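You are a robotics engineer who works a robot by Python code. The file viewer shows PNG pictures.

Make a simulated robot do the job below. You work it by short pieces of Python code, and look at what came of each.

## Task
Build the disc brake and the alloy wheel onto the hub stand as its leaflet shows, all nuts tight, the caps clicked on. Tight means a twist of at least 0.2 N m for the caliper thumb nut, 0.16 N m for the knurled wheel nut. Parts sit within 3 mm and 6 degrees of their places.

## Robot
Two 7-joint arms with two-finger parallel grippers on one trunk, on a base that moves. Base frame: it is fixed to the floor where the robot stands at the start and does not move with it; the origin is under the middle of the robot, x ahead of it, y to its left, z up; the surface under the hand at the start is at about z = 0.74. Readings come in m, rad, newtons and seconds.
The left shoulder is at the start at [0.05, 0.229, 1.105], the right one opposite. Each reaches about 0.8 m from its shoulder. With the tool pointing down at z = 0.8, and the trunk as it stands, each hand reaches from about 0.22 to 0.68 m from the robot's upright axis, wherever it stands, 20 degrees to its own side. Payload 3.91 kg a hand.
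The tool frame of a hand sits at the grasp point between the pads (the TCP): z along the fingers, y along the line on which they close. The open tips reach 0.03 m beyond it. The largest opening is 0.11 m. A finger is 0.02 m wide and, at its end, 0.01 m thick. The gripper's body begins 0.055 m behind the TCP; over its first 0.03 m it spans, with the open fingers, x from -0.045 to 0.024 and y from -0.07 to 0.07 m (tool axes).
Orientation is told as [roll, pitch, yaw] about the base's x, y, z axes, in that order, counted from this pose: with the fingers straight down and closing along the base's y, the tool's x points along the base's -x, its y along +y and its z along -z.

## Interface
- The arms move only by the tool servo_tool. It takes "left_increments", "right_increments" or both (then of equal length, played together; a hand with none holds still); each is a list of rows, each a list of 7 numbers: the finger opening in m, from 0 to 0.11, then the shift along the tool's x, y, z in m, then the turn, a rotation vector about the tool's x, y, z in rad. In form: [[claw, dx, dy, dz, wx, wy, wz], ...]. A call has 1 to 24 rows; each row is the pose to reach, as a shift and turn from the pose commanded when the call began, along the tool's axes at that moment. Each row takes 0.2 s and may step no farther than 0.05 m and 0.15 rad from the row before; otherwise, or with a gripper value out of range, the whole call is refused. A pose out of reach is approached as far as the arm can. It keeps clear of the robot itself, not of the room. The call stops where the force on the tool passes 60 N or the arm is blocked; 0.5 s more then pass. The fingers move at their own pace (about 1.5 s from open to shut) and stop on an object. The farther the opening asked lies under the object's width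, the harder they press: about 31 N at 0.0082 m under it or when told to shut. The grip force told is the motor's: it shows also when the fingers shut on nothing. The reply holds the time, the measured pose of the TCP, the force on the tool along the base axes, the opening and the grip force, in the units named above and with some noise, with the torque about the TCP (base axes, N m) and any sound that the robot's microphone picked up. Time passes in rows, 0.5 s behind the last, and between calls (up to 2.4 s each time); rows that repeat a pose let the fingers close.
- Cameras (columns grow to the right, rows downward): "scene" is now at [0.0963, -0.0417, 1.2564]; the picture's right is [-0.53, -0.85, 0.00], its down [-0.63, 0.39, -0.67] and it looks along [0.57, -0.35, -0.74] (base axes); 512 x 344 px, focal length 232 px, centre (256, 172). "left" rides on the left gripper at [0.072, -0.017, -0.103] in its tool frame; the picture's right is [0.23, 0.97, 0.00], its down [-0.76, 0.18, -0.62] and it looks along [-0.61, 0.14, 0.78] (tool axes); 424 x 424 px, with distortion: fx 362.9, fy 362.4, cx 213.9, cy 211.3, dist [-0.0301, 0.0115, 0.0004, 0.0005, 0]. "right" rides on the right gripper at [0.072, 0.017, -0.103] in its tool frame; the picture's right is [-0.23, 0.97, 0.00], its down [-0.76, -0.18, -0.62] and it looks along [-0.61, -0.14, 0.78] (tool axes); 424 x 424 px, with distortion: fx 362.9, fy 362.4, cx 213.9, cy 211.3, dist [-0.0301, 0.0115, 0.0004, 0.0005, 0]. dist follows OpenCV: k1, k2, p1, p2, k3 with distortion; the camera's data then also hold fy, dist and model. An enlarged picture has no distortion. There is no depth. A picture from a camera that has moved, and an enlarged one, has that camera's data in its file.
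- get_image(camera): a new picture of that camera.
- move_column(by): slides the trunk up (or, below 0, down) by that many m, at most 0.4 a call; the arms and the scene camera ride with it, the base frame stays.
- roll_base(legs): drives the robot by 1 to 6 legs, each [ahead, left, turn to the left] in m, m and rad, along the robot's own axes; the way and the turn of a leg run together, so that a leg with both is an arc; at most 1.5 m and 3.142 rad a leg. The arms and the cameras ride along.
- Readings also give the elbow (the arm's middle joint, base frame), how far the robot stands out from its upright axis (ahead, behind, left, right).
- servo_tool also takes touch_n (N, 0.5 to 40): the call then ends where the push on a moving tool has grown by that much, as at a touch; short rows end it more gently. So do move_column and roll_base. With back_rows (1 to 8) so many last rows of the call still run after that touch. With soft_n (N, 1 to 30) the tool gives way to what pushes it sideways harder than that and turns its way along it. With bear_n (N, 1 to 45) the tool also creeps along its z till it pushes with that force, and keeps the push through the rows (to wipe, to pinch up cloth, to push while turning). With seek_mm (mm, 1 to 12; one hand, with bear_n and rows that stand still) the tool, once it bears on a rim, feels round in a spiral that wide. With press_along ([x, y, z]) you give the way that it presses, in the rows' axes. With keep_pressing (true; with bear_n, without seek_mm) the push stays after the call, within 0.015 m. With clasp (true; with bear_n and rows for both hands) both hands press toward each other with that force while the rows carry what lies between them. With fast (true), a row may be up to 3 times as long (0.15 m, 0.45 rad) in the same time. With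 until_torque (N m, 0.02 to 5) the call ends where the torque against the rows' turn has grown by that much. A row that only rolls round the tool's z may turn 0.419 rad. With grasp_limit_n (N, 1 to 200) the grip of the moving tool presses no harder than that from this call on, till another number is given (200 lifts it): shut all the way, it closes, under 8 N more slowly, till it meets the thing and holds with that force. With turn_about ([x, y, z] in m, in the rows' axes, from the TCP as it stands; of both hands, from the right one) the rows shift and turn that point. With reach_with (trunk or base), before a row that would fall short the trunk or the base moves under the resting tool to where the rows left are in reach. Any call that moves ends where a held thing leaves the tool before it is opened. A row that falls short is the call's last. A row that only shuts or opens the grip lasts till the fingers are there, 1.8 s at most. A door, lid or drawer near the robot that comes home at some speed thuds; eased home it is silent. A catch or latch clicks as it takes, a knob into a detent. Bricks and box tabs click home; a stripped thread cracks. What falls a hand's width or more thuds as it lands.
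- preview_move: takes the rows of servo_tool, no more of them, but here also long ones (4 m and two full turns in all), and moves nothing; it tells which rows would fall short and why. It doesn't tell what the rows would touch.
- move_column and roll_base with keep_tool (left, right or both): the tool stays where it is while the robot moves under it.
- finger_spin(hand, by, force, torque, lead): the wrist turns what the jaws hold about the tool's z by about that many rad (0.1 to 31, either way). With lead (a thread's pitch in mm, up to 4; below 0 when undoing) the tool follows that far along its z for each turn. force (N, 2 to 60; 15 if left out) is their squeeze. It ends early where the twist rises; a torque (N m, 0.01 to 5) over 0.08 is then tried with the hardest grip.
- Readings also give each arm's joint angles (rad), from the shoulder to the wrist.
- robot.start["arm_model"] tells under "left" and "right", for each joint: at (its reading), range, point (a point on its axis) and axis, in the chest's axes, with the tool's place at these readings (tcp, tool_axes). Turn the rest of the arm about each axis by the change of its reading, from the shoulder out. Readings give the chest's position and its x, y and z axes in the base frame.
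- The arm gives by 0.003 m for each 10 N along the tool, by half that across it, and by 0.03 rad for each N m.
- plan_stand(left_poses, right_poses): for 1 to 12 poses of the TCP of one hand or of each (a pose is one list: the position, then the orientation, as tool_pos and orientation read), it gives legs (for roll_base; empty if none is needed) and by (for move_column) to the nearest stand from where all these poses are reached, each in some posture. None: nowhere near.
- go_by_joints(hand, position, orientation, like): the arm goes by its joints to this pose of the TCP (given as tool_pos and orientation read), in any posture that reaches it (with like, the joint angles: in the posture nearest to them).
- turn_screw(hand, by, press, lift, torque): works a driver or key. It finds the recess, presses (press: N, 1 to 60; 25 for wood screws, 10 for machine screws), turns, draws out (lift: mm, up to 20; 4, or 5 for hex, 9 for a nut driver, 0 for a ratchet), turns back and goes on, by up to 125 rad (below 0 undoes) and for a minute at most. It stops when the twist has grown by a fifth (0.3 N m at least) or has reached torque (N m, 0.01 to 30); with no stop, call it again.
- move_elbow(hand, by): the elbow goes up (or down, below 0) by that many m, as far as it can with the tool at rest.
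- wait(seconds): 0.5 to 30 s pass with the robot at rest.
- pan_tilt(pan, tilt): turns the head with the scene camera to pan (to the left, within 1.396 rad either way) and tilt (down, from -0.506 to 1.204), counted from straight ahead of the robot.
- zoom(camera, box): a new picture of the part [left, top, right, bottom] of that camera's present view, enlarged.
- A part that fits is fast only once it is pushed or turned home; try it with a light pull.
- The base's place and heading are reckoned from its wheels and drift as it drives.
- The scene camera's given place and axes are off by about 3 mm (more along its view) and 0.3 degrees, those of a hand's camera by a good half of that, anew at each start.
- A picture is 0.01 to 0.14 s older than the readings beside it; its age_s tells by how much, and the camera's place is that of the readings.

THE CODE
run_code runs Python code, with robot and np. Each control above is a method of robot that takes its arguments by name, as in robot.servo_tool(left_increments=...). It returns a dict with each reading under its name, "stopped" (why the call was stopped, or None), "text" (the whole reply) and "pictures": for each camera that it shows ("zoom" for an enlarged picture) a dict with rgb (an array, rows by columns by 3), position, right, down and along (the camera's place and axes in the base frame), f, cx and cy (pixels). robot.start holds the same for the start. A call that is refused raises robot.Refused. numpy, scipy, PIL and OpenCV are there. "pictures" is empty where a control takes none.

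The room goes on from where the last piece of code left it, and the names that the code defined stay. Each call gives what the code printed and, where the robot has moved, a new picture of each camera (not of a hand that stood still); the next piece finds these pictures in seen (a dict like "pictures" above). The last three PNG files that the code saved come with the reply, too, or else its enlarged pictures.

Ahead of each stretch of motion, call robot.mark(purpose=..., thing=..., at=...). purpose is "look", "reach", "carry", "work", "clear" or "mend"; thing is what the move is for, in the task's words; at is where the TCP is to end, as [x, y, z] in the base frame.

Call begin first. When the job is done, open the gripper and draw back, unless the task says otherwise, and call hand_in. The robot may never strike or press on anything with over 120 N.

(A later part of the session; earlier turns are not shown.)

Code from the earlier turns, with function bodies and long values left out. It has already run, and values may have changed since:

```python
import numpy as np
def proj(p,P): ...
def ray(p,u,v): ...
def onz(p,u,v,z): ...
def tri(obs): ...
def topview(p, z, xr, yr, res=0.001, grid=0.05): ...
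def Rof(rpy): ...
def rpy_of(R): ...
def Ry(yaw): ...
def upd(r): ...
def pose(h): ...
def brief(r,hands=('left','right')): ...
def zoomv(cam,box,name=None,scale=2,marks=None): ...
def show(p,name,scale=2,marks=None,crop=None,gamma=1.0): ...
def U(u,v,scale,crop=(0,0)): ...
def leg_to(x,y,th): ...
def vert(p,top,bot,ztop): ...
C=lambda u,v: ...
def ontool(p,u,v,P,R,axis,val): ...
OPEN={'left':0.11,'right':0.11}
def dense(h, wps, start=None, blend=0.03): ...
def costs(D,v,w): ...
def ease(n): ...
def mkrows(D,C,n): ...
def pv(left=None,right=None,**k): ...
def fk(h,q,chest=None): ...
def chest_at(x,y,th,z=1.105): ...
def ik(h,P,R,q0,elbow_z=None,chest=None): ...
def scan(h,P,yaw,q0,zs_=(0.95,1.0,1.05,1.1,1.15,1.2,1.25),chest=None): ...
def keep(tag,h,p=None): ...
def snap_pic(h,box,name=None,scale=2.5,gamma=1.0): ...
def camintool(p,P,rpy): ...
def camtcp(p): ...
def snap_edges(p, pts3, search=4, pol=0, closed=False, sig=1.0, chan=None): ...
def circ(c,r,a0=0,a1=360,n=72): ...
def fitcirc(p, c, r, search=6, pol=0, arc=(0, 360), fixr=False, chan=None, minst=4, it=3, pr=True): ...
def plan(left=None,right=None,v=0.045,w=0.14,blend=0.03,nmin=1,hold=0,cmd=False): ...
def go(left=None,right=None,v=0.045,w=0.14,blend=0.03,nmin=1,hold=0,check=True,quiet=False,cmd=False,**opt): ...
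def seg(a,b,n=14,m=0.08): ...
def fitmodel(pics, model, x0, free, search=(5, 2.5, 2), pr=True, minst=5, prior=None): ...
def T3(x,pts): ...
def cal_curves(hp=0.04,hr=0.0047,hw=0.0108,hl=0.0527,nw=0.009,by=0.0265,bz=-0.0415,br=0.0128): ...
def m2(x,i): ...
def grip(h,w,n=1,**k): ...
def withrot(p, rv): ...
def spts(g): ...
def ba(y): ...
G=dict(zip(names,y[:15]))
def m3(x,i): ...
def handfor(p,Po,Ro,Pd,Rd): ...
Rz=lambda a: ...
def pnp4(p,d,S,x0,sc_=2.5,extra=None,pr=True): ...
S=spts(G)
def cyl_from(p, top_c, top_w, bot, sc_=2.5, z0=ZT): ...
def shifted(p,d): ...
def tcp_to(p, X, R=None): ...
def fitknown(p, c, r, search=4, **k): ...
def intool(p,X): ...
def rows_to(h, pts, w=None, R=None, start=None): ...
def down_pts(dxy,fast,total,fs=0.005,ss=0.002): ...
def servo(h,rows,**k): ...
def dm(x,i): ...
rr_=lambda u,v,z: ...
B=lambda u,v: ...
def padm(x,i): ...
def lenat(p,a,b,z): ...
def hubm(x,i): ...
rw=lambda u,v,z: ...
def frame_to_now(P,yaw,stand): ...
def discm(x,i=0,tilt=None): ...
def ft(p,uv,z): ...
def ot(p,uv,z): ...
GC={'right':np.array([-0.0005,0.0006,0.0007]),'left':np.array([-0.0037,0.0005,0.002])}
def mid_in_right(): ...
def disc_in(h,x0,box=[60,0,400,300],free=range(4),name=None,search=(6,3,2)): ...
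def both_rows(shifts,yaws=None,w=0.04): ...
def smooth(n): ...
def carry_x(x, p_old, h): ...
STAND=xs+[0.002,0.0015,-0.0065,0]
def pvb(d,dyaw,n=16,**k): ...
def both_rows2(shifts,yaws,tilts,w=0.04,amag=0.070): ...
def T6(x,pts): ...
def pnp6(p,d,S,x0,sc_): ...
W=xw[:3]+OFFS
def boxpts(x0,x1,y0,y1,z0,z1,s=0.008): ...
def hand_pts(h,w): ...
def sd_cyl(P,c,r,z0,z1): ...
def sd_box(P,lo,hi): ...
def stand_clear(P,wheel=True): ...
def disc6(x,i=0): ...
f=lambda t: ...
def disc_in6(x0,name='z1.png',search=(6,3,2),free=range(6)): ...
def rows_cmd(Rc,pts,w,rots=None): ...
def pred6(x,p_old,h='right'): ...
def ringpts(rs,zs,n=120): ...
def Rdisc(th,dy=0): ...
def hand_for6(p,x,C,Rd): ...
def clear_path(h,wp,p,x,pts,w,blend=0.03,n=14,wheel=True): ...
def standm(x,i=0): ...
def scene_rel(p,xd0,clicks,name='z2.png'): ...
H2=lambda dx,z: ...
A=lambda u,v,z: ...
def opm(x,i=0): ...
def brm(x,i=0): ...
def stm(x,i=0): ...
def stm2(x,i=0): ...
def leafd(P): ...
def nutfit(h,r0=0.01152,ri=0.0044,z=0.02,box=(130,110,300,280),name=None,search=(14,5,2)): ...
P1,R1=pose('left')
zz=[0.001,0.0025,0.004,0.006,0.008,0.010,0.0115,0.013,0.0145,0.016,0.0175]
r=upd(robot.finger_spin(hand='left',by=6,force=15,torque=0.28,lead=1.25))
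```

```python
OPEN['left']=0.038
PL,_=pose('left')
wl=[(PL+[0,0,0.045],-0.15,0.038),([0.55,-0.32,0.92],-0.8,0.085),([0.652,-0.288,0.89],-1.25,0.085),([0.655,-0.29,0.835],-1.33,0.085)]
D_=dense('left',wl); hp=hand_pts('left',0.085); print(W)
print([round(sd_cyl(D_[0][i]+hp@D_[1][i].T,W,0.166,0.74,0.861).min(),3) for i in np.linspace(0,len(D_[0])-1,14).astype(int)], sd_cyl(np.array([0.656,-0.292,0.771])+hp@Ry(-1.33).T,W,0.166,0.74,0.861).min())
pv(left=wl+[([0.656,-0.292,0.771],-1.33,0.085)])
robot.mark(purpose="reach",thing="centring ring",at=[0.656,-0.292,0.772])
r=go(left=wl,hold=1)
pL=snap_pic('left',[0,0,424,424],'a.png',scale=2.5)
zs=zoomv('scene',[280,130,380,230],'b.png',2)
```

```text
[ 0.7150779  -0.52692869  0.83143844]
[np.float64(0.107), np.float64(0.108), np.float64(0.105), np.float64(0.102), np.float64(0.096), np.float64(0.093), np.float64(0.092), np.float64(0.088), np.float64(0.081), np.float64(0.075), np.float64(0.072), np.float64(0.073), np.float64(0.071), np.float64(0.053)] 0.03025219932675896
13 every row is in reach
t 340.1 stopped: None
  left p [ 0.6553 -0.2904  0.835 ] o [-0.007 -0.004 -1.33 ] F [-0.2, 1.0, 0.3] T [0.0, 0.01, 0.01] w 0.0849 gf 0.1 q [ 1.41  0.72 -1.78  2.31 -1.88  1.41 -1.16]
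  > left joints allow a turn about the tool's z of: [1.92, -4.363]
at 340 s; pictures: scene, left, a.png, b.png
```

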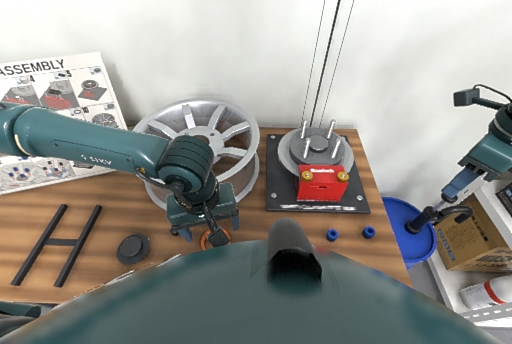

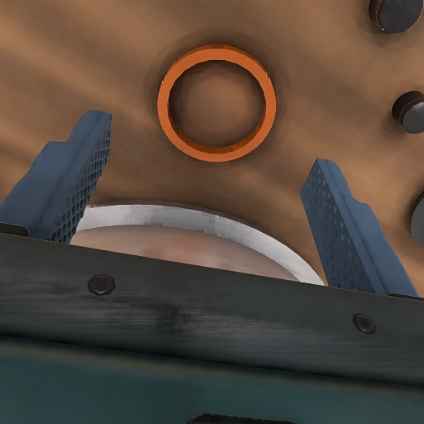

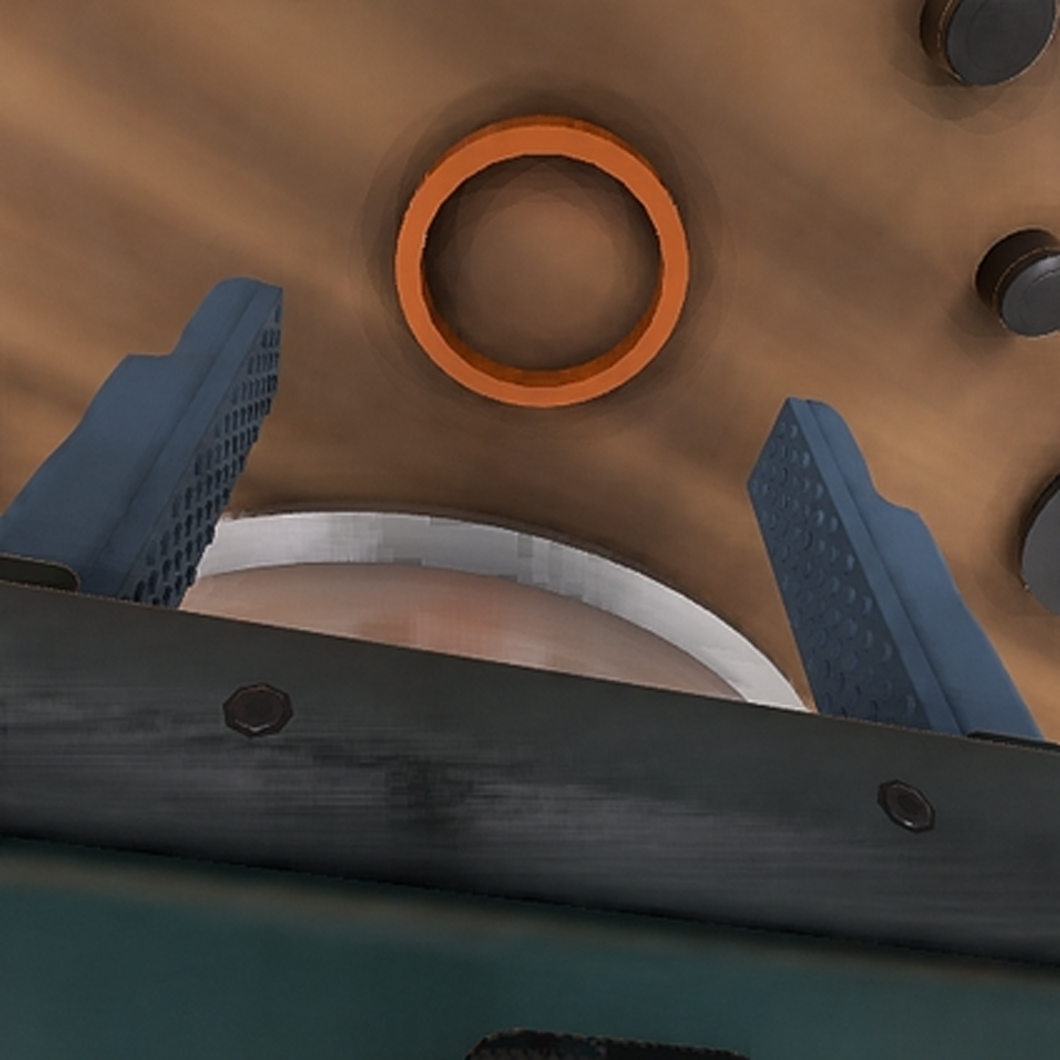

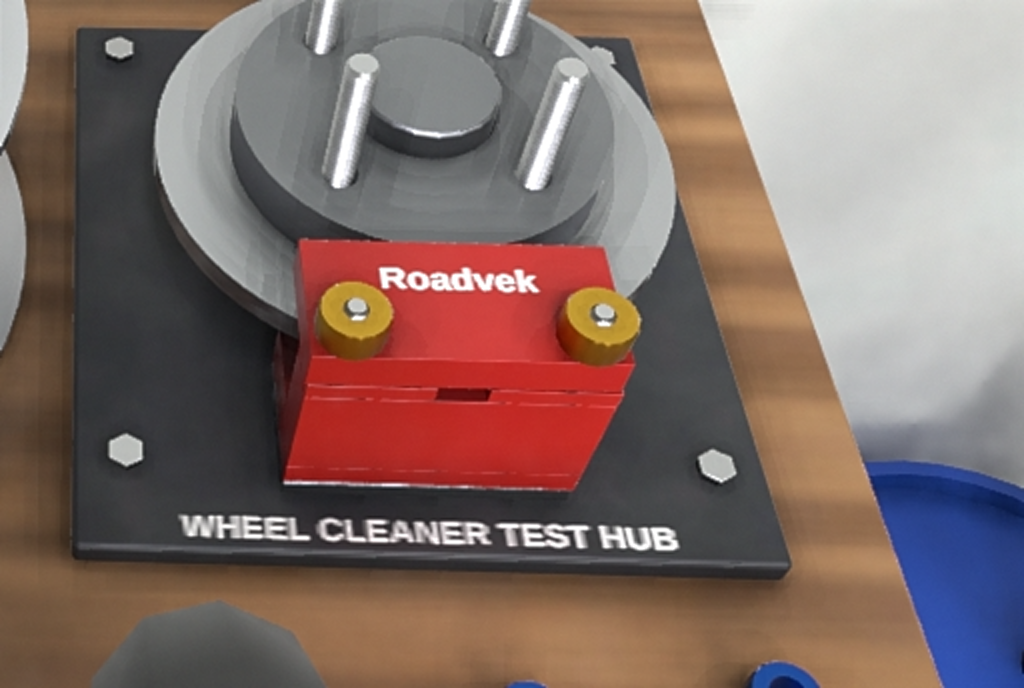

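```python
pz=snap_pic('left',[140,25,295,180])
c=onz(pL,*U(543,266,2.5),0.747)
def ringm(x,i=0):
    c=np.array(x[:3]); ro,ri,h=x[3:6]
    th=np.degrees(np.arctan2(*(np.array(pz['position'])-c)[[1,0]]))
    return [(circ(c,ro,th+75,th+285,n=50),False,0),(circ(c,ri,n=72),True,0),(circ(c-[0,0,h],ro,th-50,th+50,n=30),False,0),(circ(c-[0,0,h],ri,th+120,th+240,n=30),False,0)]
xr=fitmodel([pz],ringm,np.r_[c,0.0335,0.0275,0.008],[0,1,3,4,5],search=(5,3,2))
show(pz,'a.png',2.5,marks=[m[0] for m in ringm(xr)],gamma=0.7)
```

```text
fit n 57 mad px 0.34 [ 0.6577 -0.294   0.747   0.0343  0.0262  0.007 ]
at 340 s; pictures: a.png
```

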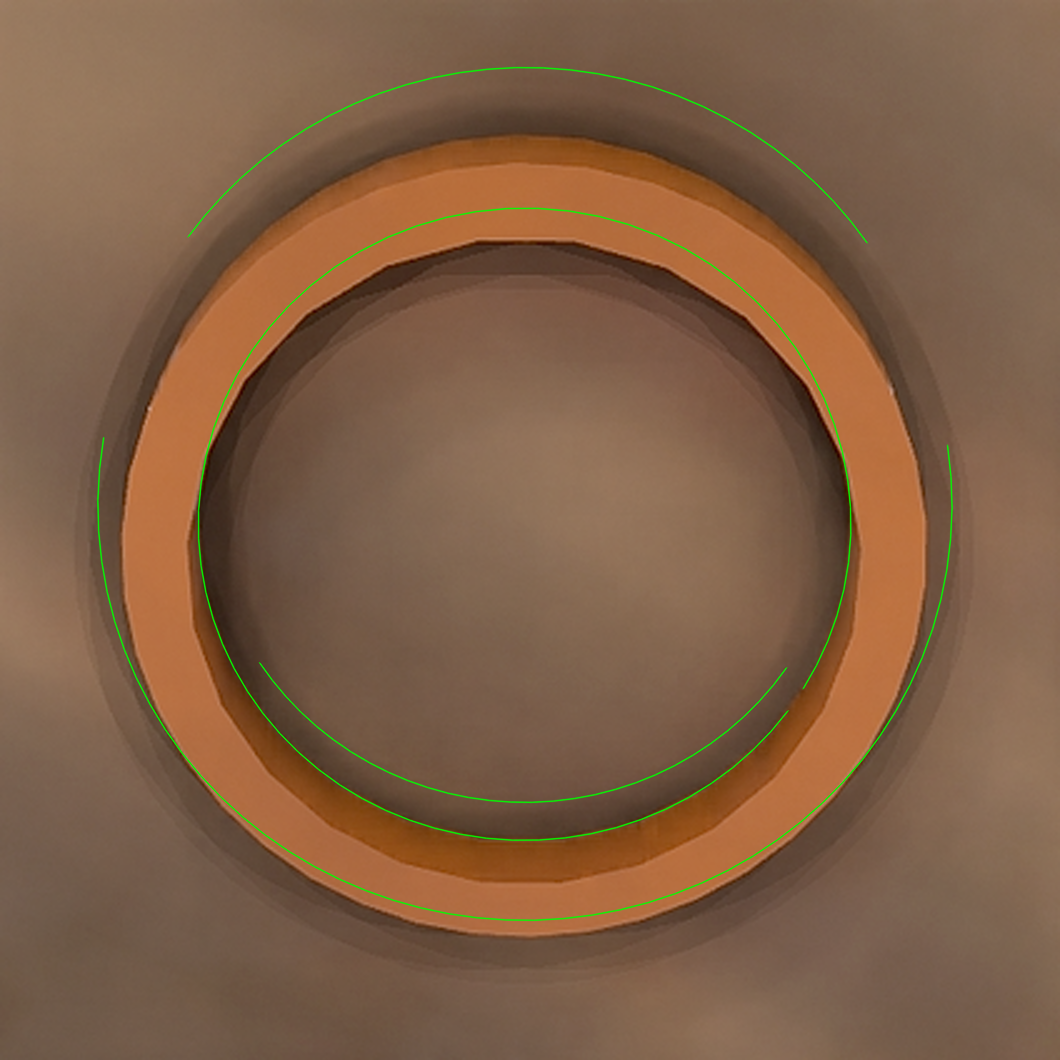

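```python
c=(onz(pz,*U(525,240,2.5),0.747)+onz(pz,*U(520,883,2.5),0.747))/2
xr=fitmodel([pz],ringm,np.r_[c,0.0323,0.0269,0.008],[0,1,3,4,5],search=(4,3,2))
show(pz,'a.png',2.5,marks=[m[0] for m in ringm(xr)],gamma=0.7); print(intool(pz,xr[:3]))
```

```text
fit n 182 mad px 0.24 [ 0.6591 -0.297   0.747   0.0326  0.0272  0.0078]
[-0.00629205  0.00231653  0.08808416]
at 340 s; pictures: a.png
```

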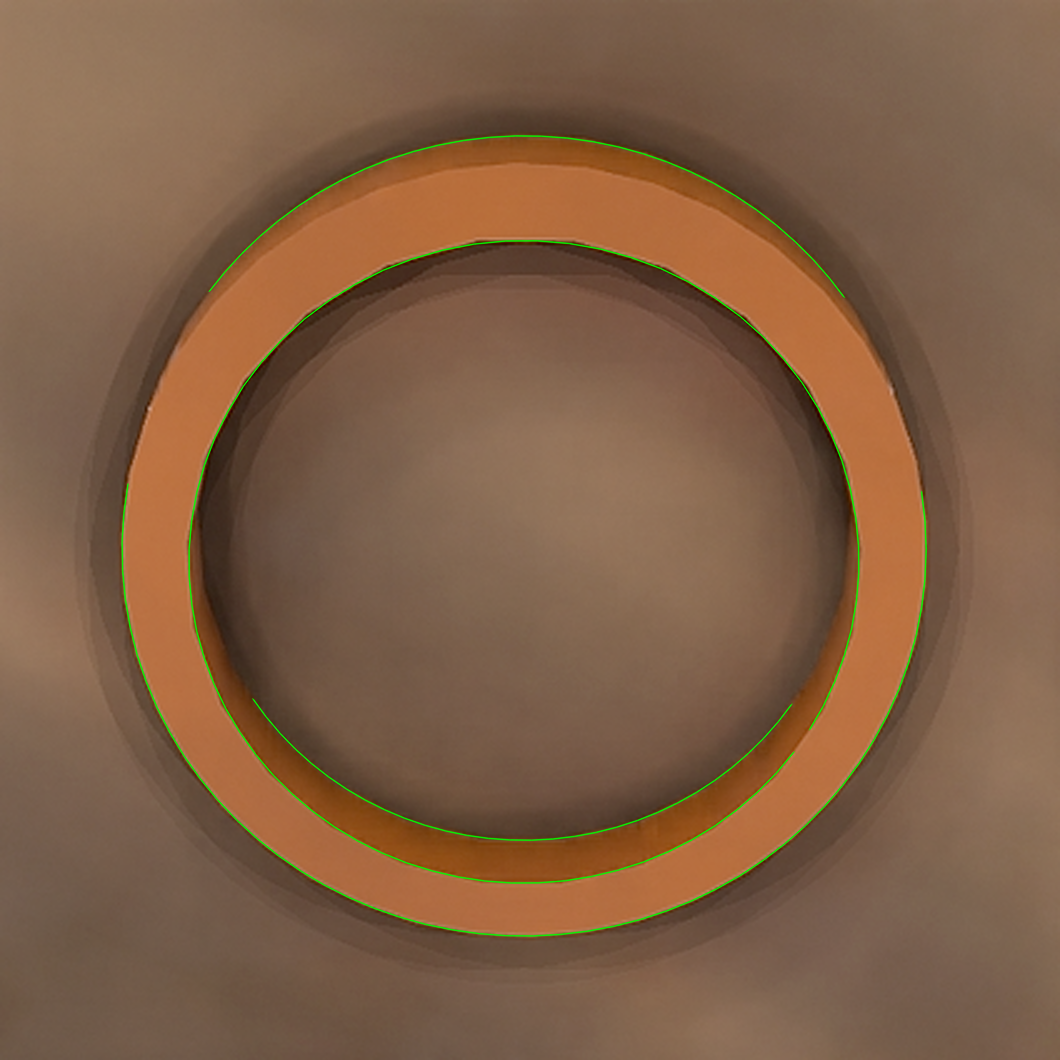

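```python
Rl=Ry(-1.33)
TL=tcp_to(pz,np.r_[xr[:2],0.7712],Rl); print(TL)
r=go(left=[(TL+[0,0,0.03],Rl,0.08),(TL,Rl,0.08)],v=0.014,blend=0.015,hold=1)
def ringfit(z=0.024,name='l.png',search=(10,5,2)):
    pz=snap_pic('left',[100,50,330,280]); c=camtcp(pz)+pz['R']@(GC['left']+[0,0,z])
    th=np.degrees(np.arctan2(*(np.array(pz['position'])-c)[[1,0]]))
    md=lambda x,i=0:[(circ(x[:3],0.0327,th+115,th+245,n=40),False,0),(circ(x[:3],0.0273,th-100,th+100,n=60),False,0),(circ(x[:3]-[0,0,0.008],0.0327,th-50,th+50,n=30),False,0),(circ(x[:3]-[0,0,0.008],0.0273,th+135,th+225,n=30),False,0)]
    x=fitmodel([pz],md,c,[0,1,2],search=search); o=intool(pz,x); print('ring top from GC',(o-GC['left']).round(4))
    show(pz,name,2.5,marks=[m[0] for m in md(x)],gamma=0.7); return o
o=ringfit()
```

```text
[ 0.65716744 -0.29297329  0.77312765]
t 341.7 stopped: None
  left p [ 0.6561 -0.2922  0.7714] o [ 0.002  0.004 -1.33 ] F [0.3, 0.1, -0.1] T [0.0, -0.02, -0.01] w 0.0799 gf 0.1 q [ 1.31  0.69 -1.89  2.2  -2.03  1.31 -1.18]
  > left joints allow a turn about the tool's z of: [2.094, -4.712]
fit n 160 mad px 0.24 [ 0.6594 -0.2964  0.7466]
ring top from GC [-0.0007  0.0008  0.0238]
at 342 s; pictures: scene, left, l.png
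```

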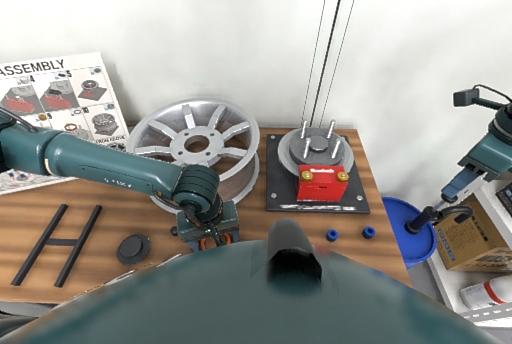

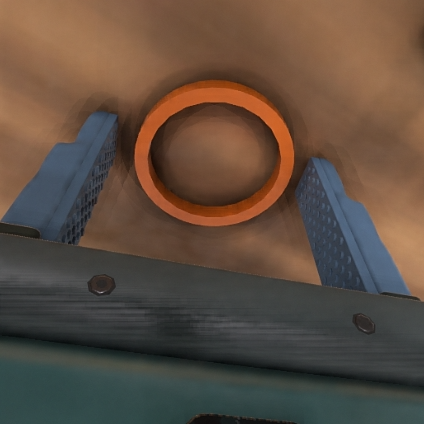

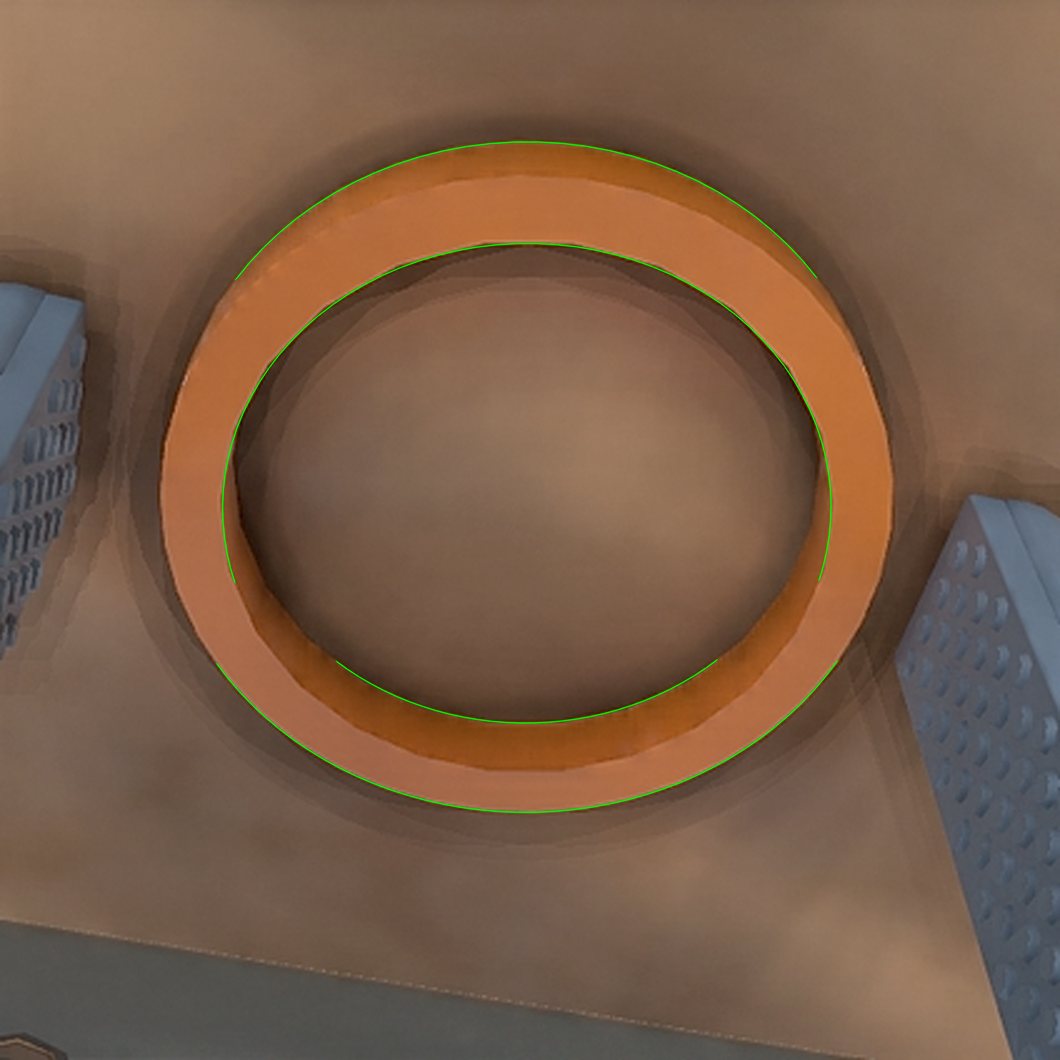

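```python
r=servo('left',[[0.059,-0.0007,0.0008,0,0,0,0]]*4)
assert r['left_grip_width']>0.06
PL,_=pose('left')
hub=np.array([0.4008,-0.5145])
wl=[(PL+[0,0.002,0.09],-1.33,None),([0.60,-0.32,0.925],-0.95,None),([0.47,-0.45,0.935],-0.3,None),(np.r_[hub,0.93],-0.056,None)]
robot.mark(purpose="carry",thing="centring ring",at=[0.4008,-0.5145,0.863])
r=go(left=wl+[(np.r_[hub,0.90],-0.056,None)],hold=1,blend=0.02)
RG=ringfit()
pL=snap_pic('left',[0,0,424,424],'a.png',scale=2.5)
zs=zoomv('scene',[280,110,360,190],'b.png',2)
```

```text
t 342.8 stopped: None
  left p [ 0.6574 -0.293   0.7716] o [ 0.002  0.004 -1.33 ] F [-1.8, -0.2, -0.2] T [0.0, -0.01, 0.02] w 0.0644 gf 18.0 q [ 1.31  0.69 -1.89  2.2  -2.03  1.31 -1.18]
  > left joints allow a turn about the tool's z of: [2.094, -4.712]
t 346.3 stopped: None
  left p [ 0.3991 -0.5151  0.8985] o [ 0.004 -0.006 -0.055] F [0.1, 0.4, -0.2] T [0.02, -0.02, 0.01] w 0.0644 gf 18.1 q [ 1.53 -0.36 -1.62  0.46 -1.55  1.53 -0.68]
  > left joints allow a turn about the tool's z of: [2.269, -3.665]
fit n 157 mad px 0.34 [ 0.4048 -0.5151  0.8745]
ring top from GC [-0.0004 -0.0006  0.0232]
at 346 s; pictures: scene, left, l.png, a.png, b.png
```

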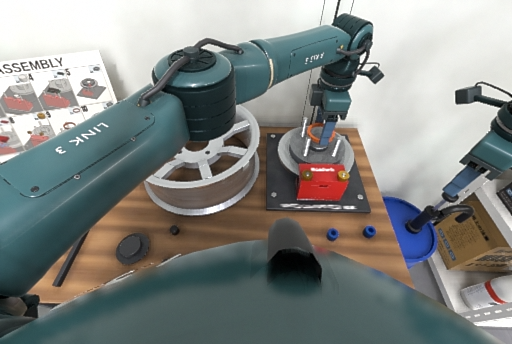

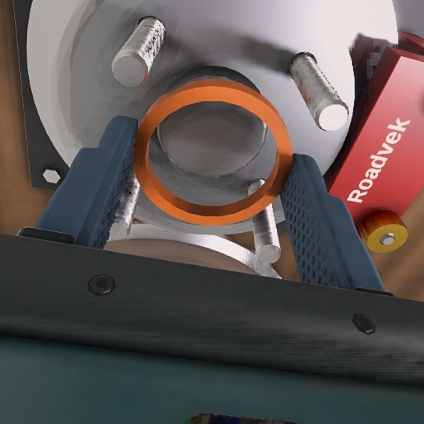

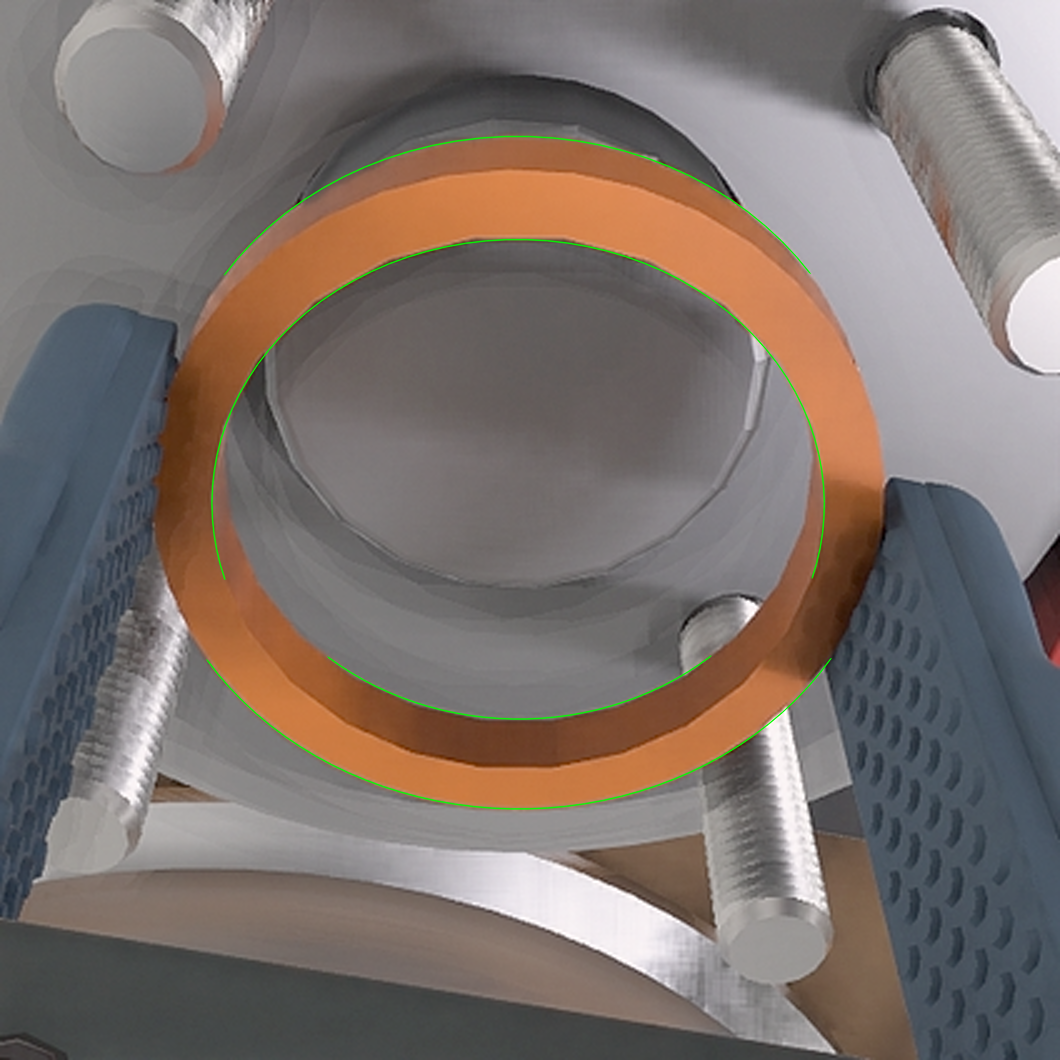

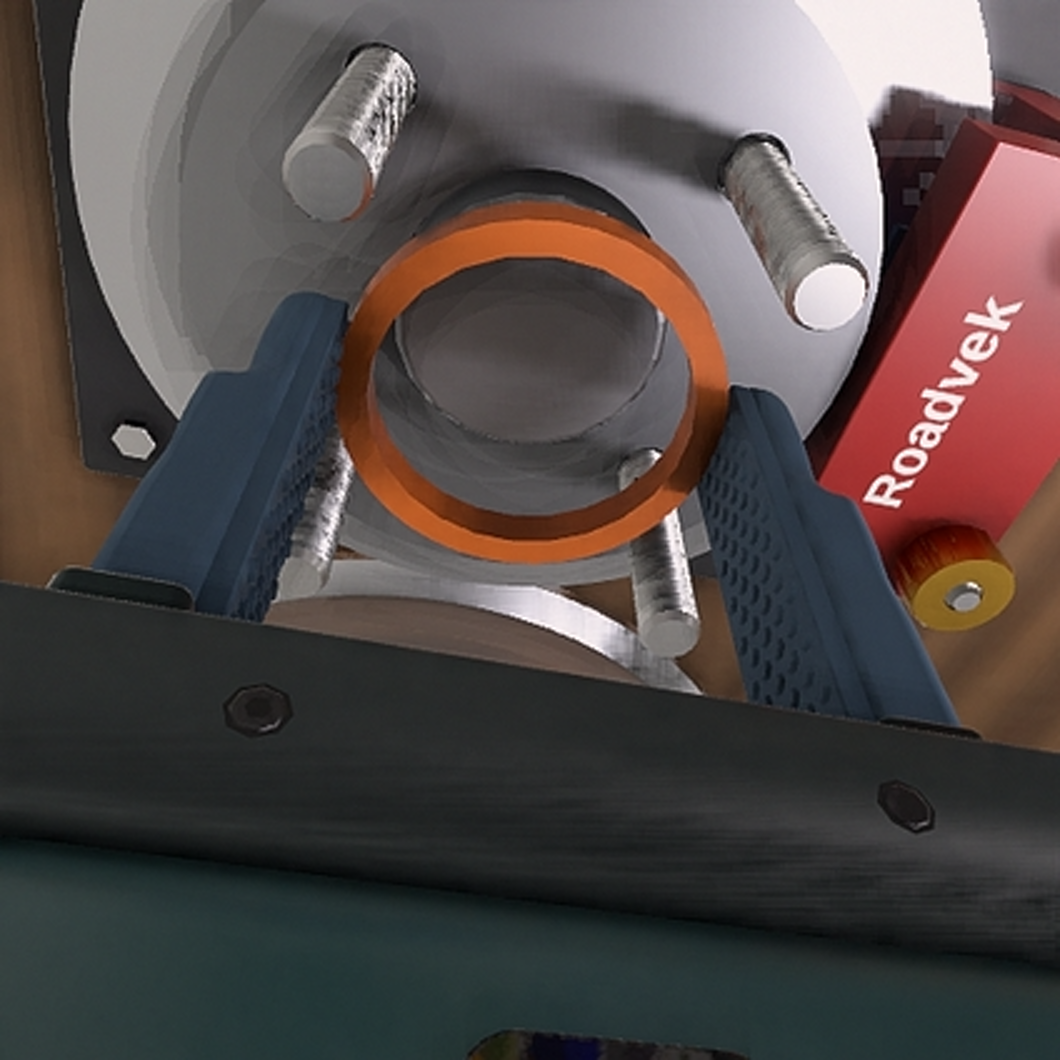

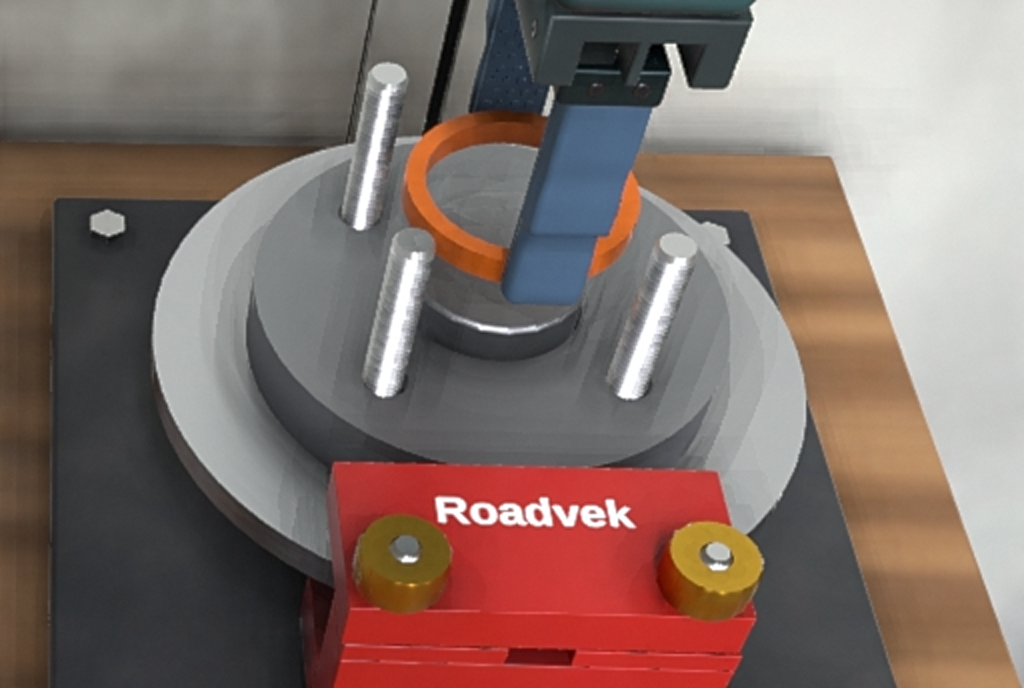

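```python
xs=pnp4(pL,{'st--':(325,181),'st-+':(829,295),'st++':(667,633),'pin+':(964,596),'b+b':(133,440)},S,STAND)
def studm(keys):
    return lambda x,i=0:[(T3(x,circ(S[k],0.005,n=24)),True,0) for k in keys]
xs3=pnp4(pL,{'st--':(325,181),'st-+':(829,295),'st++':(667,633)},S,STAND)
rc=camtcp(pL)+pL['R']@(RG+[0,0,0.008])
for x in (xs,xs3): print(T3(x,np.array([[0,-G['D'],0.081]]))[0]-rc)
pz=snap_pic('left',[100,50,330,280]); hc=T3(xs3,np.array([[0,-G['D'],0.0805]]))[0]
sp=fitmodel([pz],lambda x,i:[(circ(x[:3],x[3],-100,100,n=60),False,0)],np.r_[hc,0.0268],[0,1,3],search=(3,2))
print(sp[:3]-rc)
show(pz,'a.png',2.5,marks=[circ(hc,0.027),circ(hc-[0,0,0.0105],0.027)],gamma=0.7)
```

```text
[ 0.4118 -0.4017  0.7587 -0.0515] rms 0.57
[ 0.4121 -0.4018  0.7589 -0.0542] rms 0.64
[ 0.00111677 -0.00015102 -0.02681366]
[ 0.00104789 -0.0002187  -0.02659618]
fit n 56 mad px 0.47 [ 0.4071 -0.5154  0.8394  0.0265]
[ 0.00220776 -0.00026527 -0.02709618]
at 346 s; pictures: a.png
```

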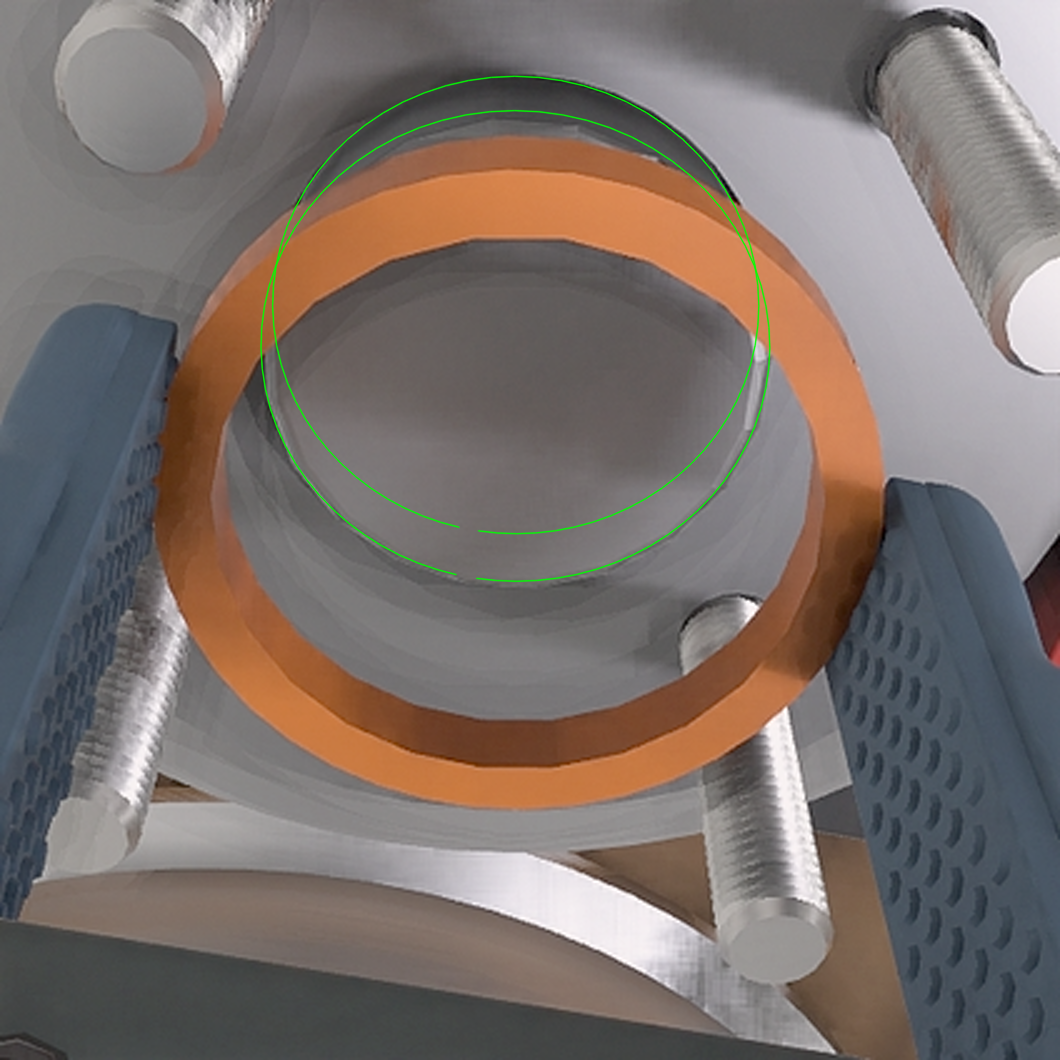

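```python
P0,R0=pose('left')
r=servo('left',rows_to('left',[[0.0013,-0.0002,-z] for z in (0.004,0.012,0.019,0.0225,0.0225)]))
print(np.array(r['left_tool_pos'])-P0)
pL=snap_pic('left',[0,0,424,424],'a.png',scale=2.5)
RG=ringfit()
```

```text
t 347.4 stopped: None
  left p [ 0.4018 -0.5139  0.8763] o [ 0.004 -0.006 -0.055] F [-0.1, -0.2, 0.2] T [0.01, 0.01, 0.02] w 0.0644 gf 18.5 q [ 1.5  -0.35 -1.64  0.48 -1.57  1.5  -0.68]
  > left joints allow a turn about the tool's z of: [2.269, -3.665]
[ 0.0027  0.0012 -0.0222]
fit n 158 mad px 0.26 [ 0.4078 -0.5151  0.8529]
ring top from GC [-0.0003 -0.0007  0.0234]
at 347 s; pictures: scene, left, a.png, l.png
```

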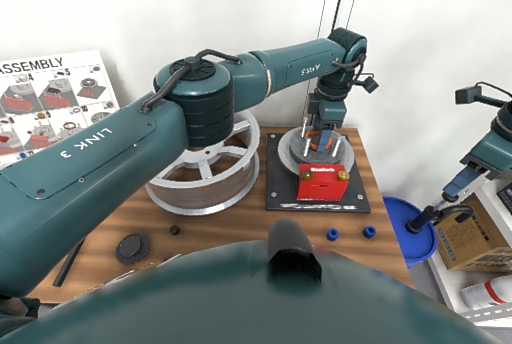

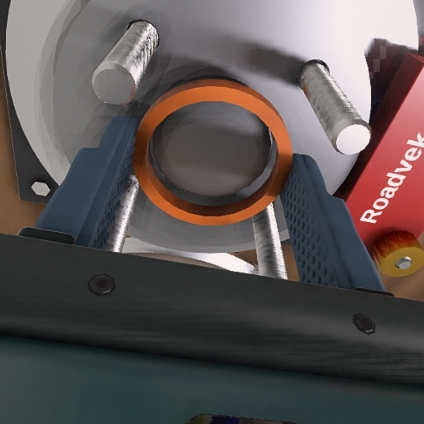

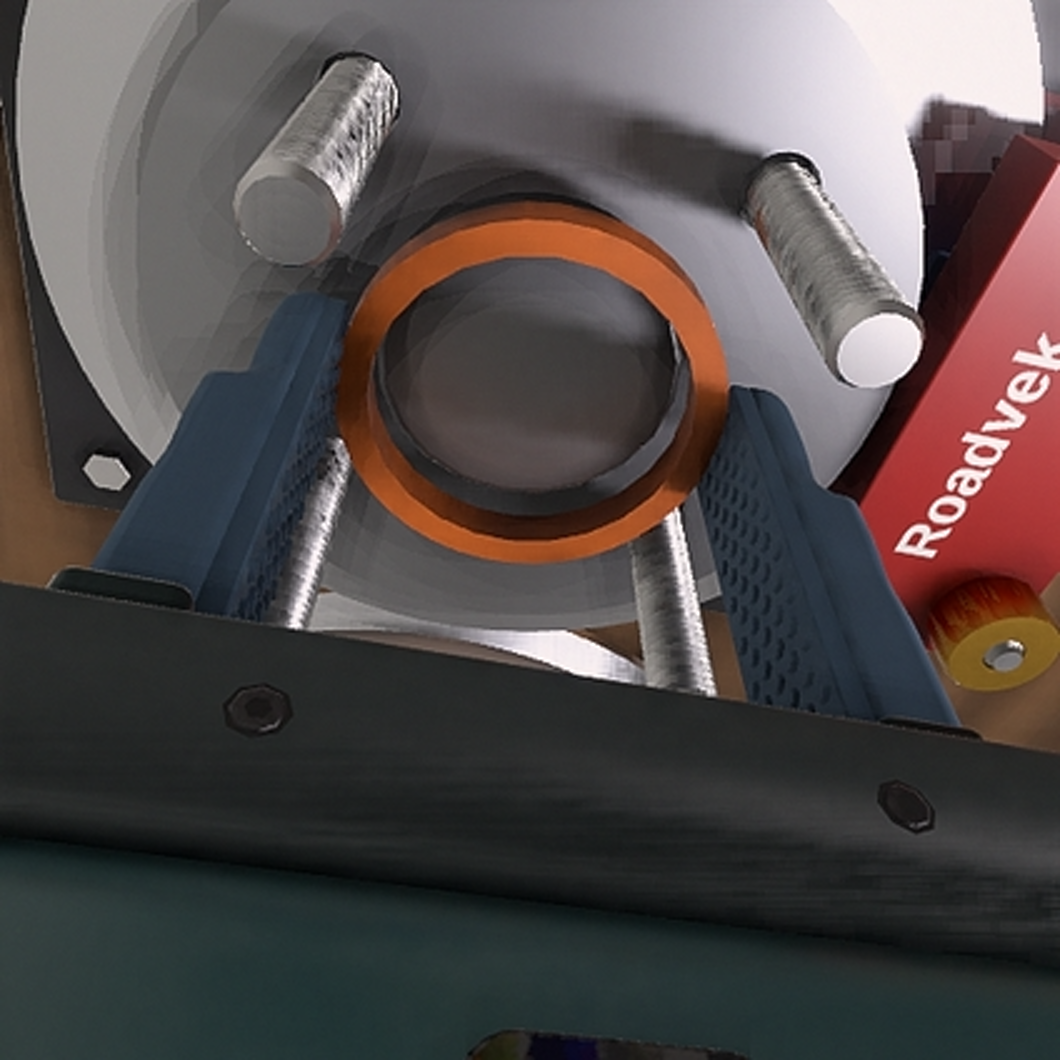

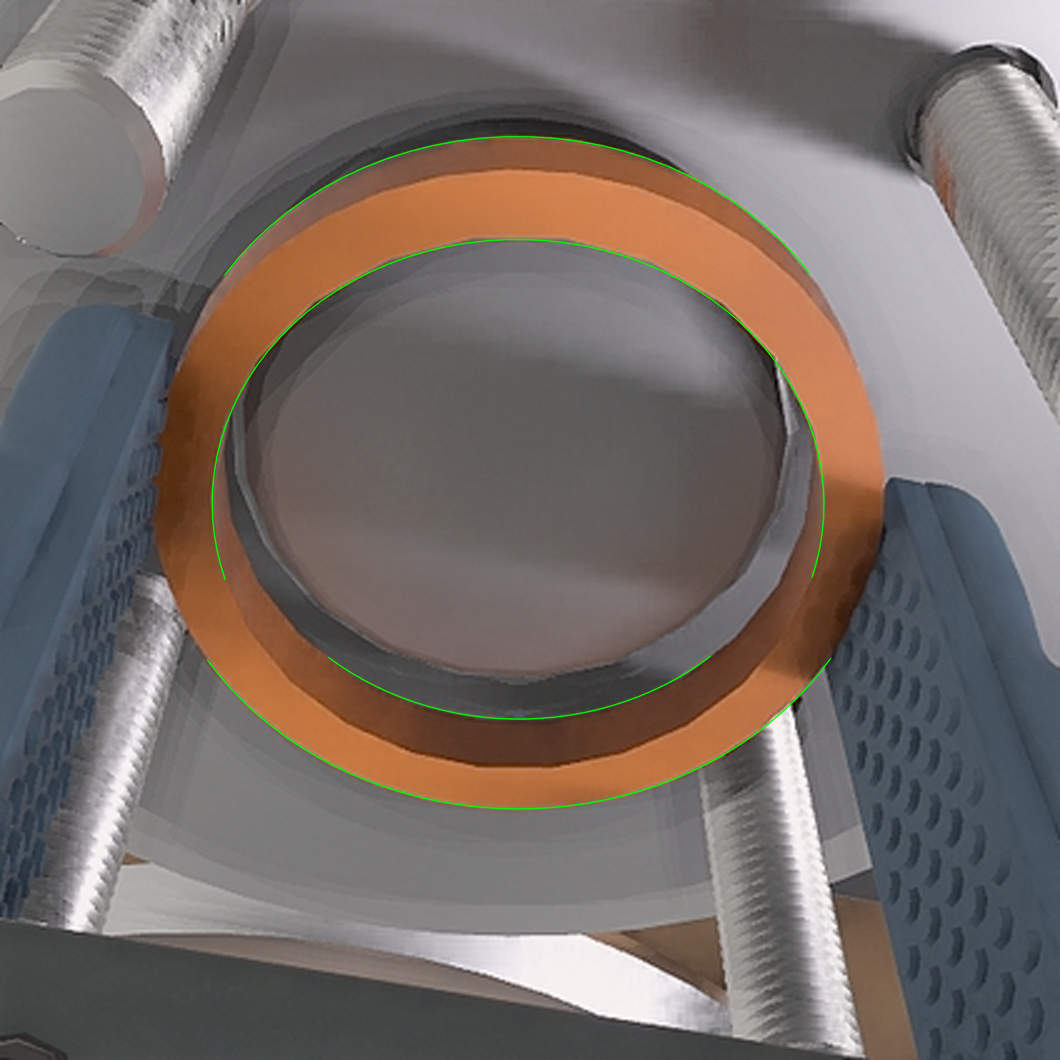

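```python
xs4=pnp4(pL,{'st--':(285,219),'st-+':(879,350),'pin+':(1006,656),'b+b':(106,471)},S,xs)
rc=camtcp(pL)+pL['R']@(RG+[0,0,0.008])
hc=T3(xs4,np.array([[0,-G['D'],0.081]]))[0]; print(hc-rc)
pz=snap_pic('left',[100,50,330,280])
sp=fitmodel([pz],lambda x,i:[(circ(x[:3],x[3],-90,90,n=60),False,0)],np.r_[hc+[0,0,0.001],0.0262],[0,1,3],search=(3,2))
print(sp[:3]-rc)
show(pz,'a.png',2.5,marks=[circ(hc,0.027),circ(sp[:3],sp[3])],gamma=0.7)
```

```text
[ 0.4121 -0.4021  0.7591 -0.0519] rms 0.54
[-0.00169241 -0.00059263 -0.00478065]
fit n 55 mad px 0.33 [ 0.4064 -0.5159  0.8411  0.0263]
[-0.00146842 -0.00090695 -0.00378065]
at 347 s; pictures: a.png
```

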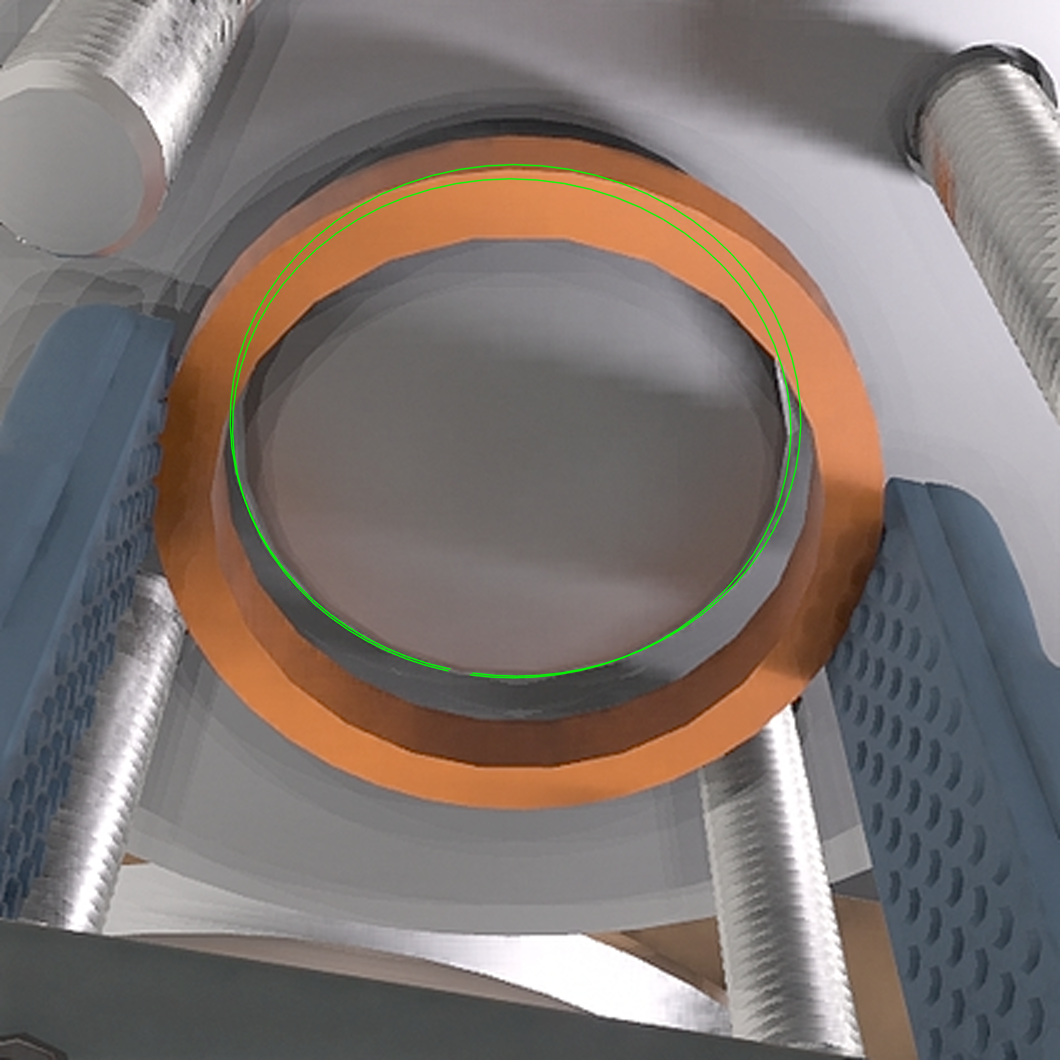

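```python
P1,R1=pose('left')
r=servo('left',rows_to('left',[[-0.001,-0.0006,-z] for z in (0.001,0.0025,0.004,0.0055,0.007,0.009,0.011,0.013,0.0145,0.016,0.0175,0.019,0.0205)]),touch_n=5)
print(np.array(r['left_tool_pos'])-P1)
RG=ringfit()
zs=zoomv('scene',[280,110,360,190],'b.png',2)
```

```text
t 350.4 stopped: stopped in row 13 (left hand): the force on the tool changed by as much as was asked; the commanded pose now lies on the row's line, as far along as the tool got
  left p [ 0.4004 -0.5154  0.862 ] o [ 0.004 -0.006 -0.055] F [-0.3, 0.2, 0.7] T [-0.03, -0.01, 0.0] w 0.0644 gf 18.0 q [ 1.47 -0.38 -1.65  0.42 -1.57  1.47 -0.7 ]
  > left joints allow a turn about the tool's z of: [2.269, -3.665]
  > stopped in row 13 (left hand): the force on the tool changed by as much as was asked; the commanded pose now lies on the row's line, as far along as the tool got
[-0.0014 -0.0015 -0.0143]
fit n 124 mad px 0.27 [ 0.404  -0.5164  0.837 ]
ring top from GC [-0.0004 -0.0007  0.0237]
at 350 s; pictures: scene, left, l.png, b.png
```

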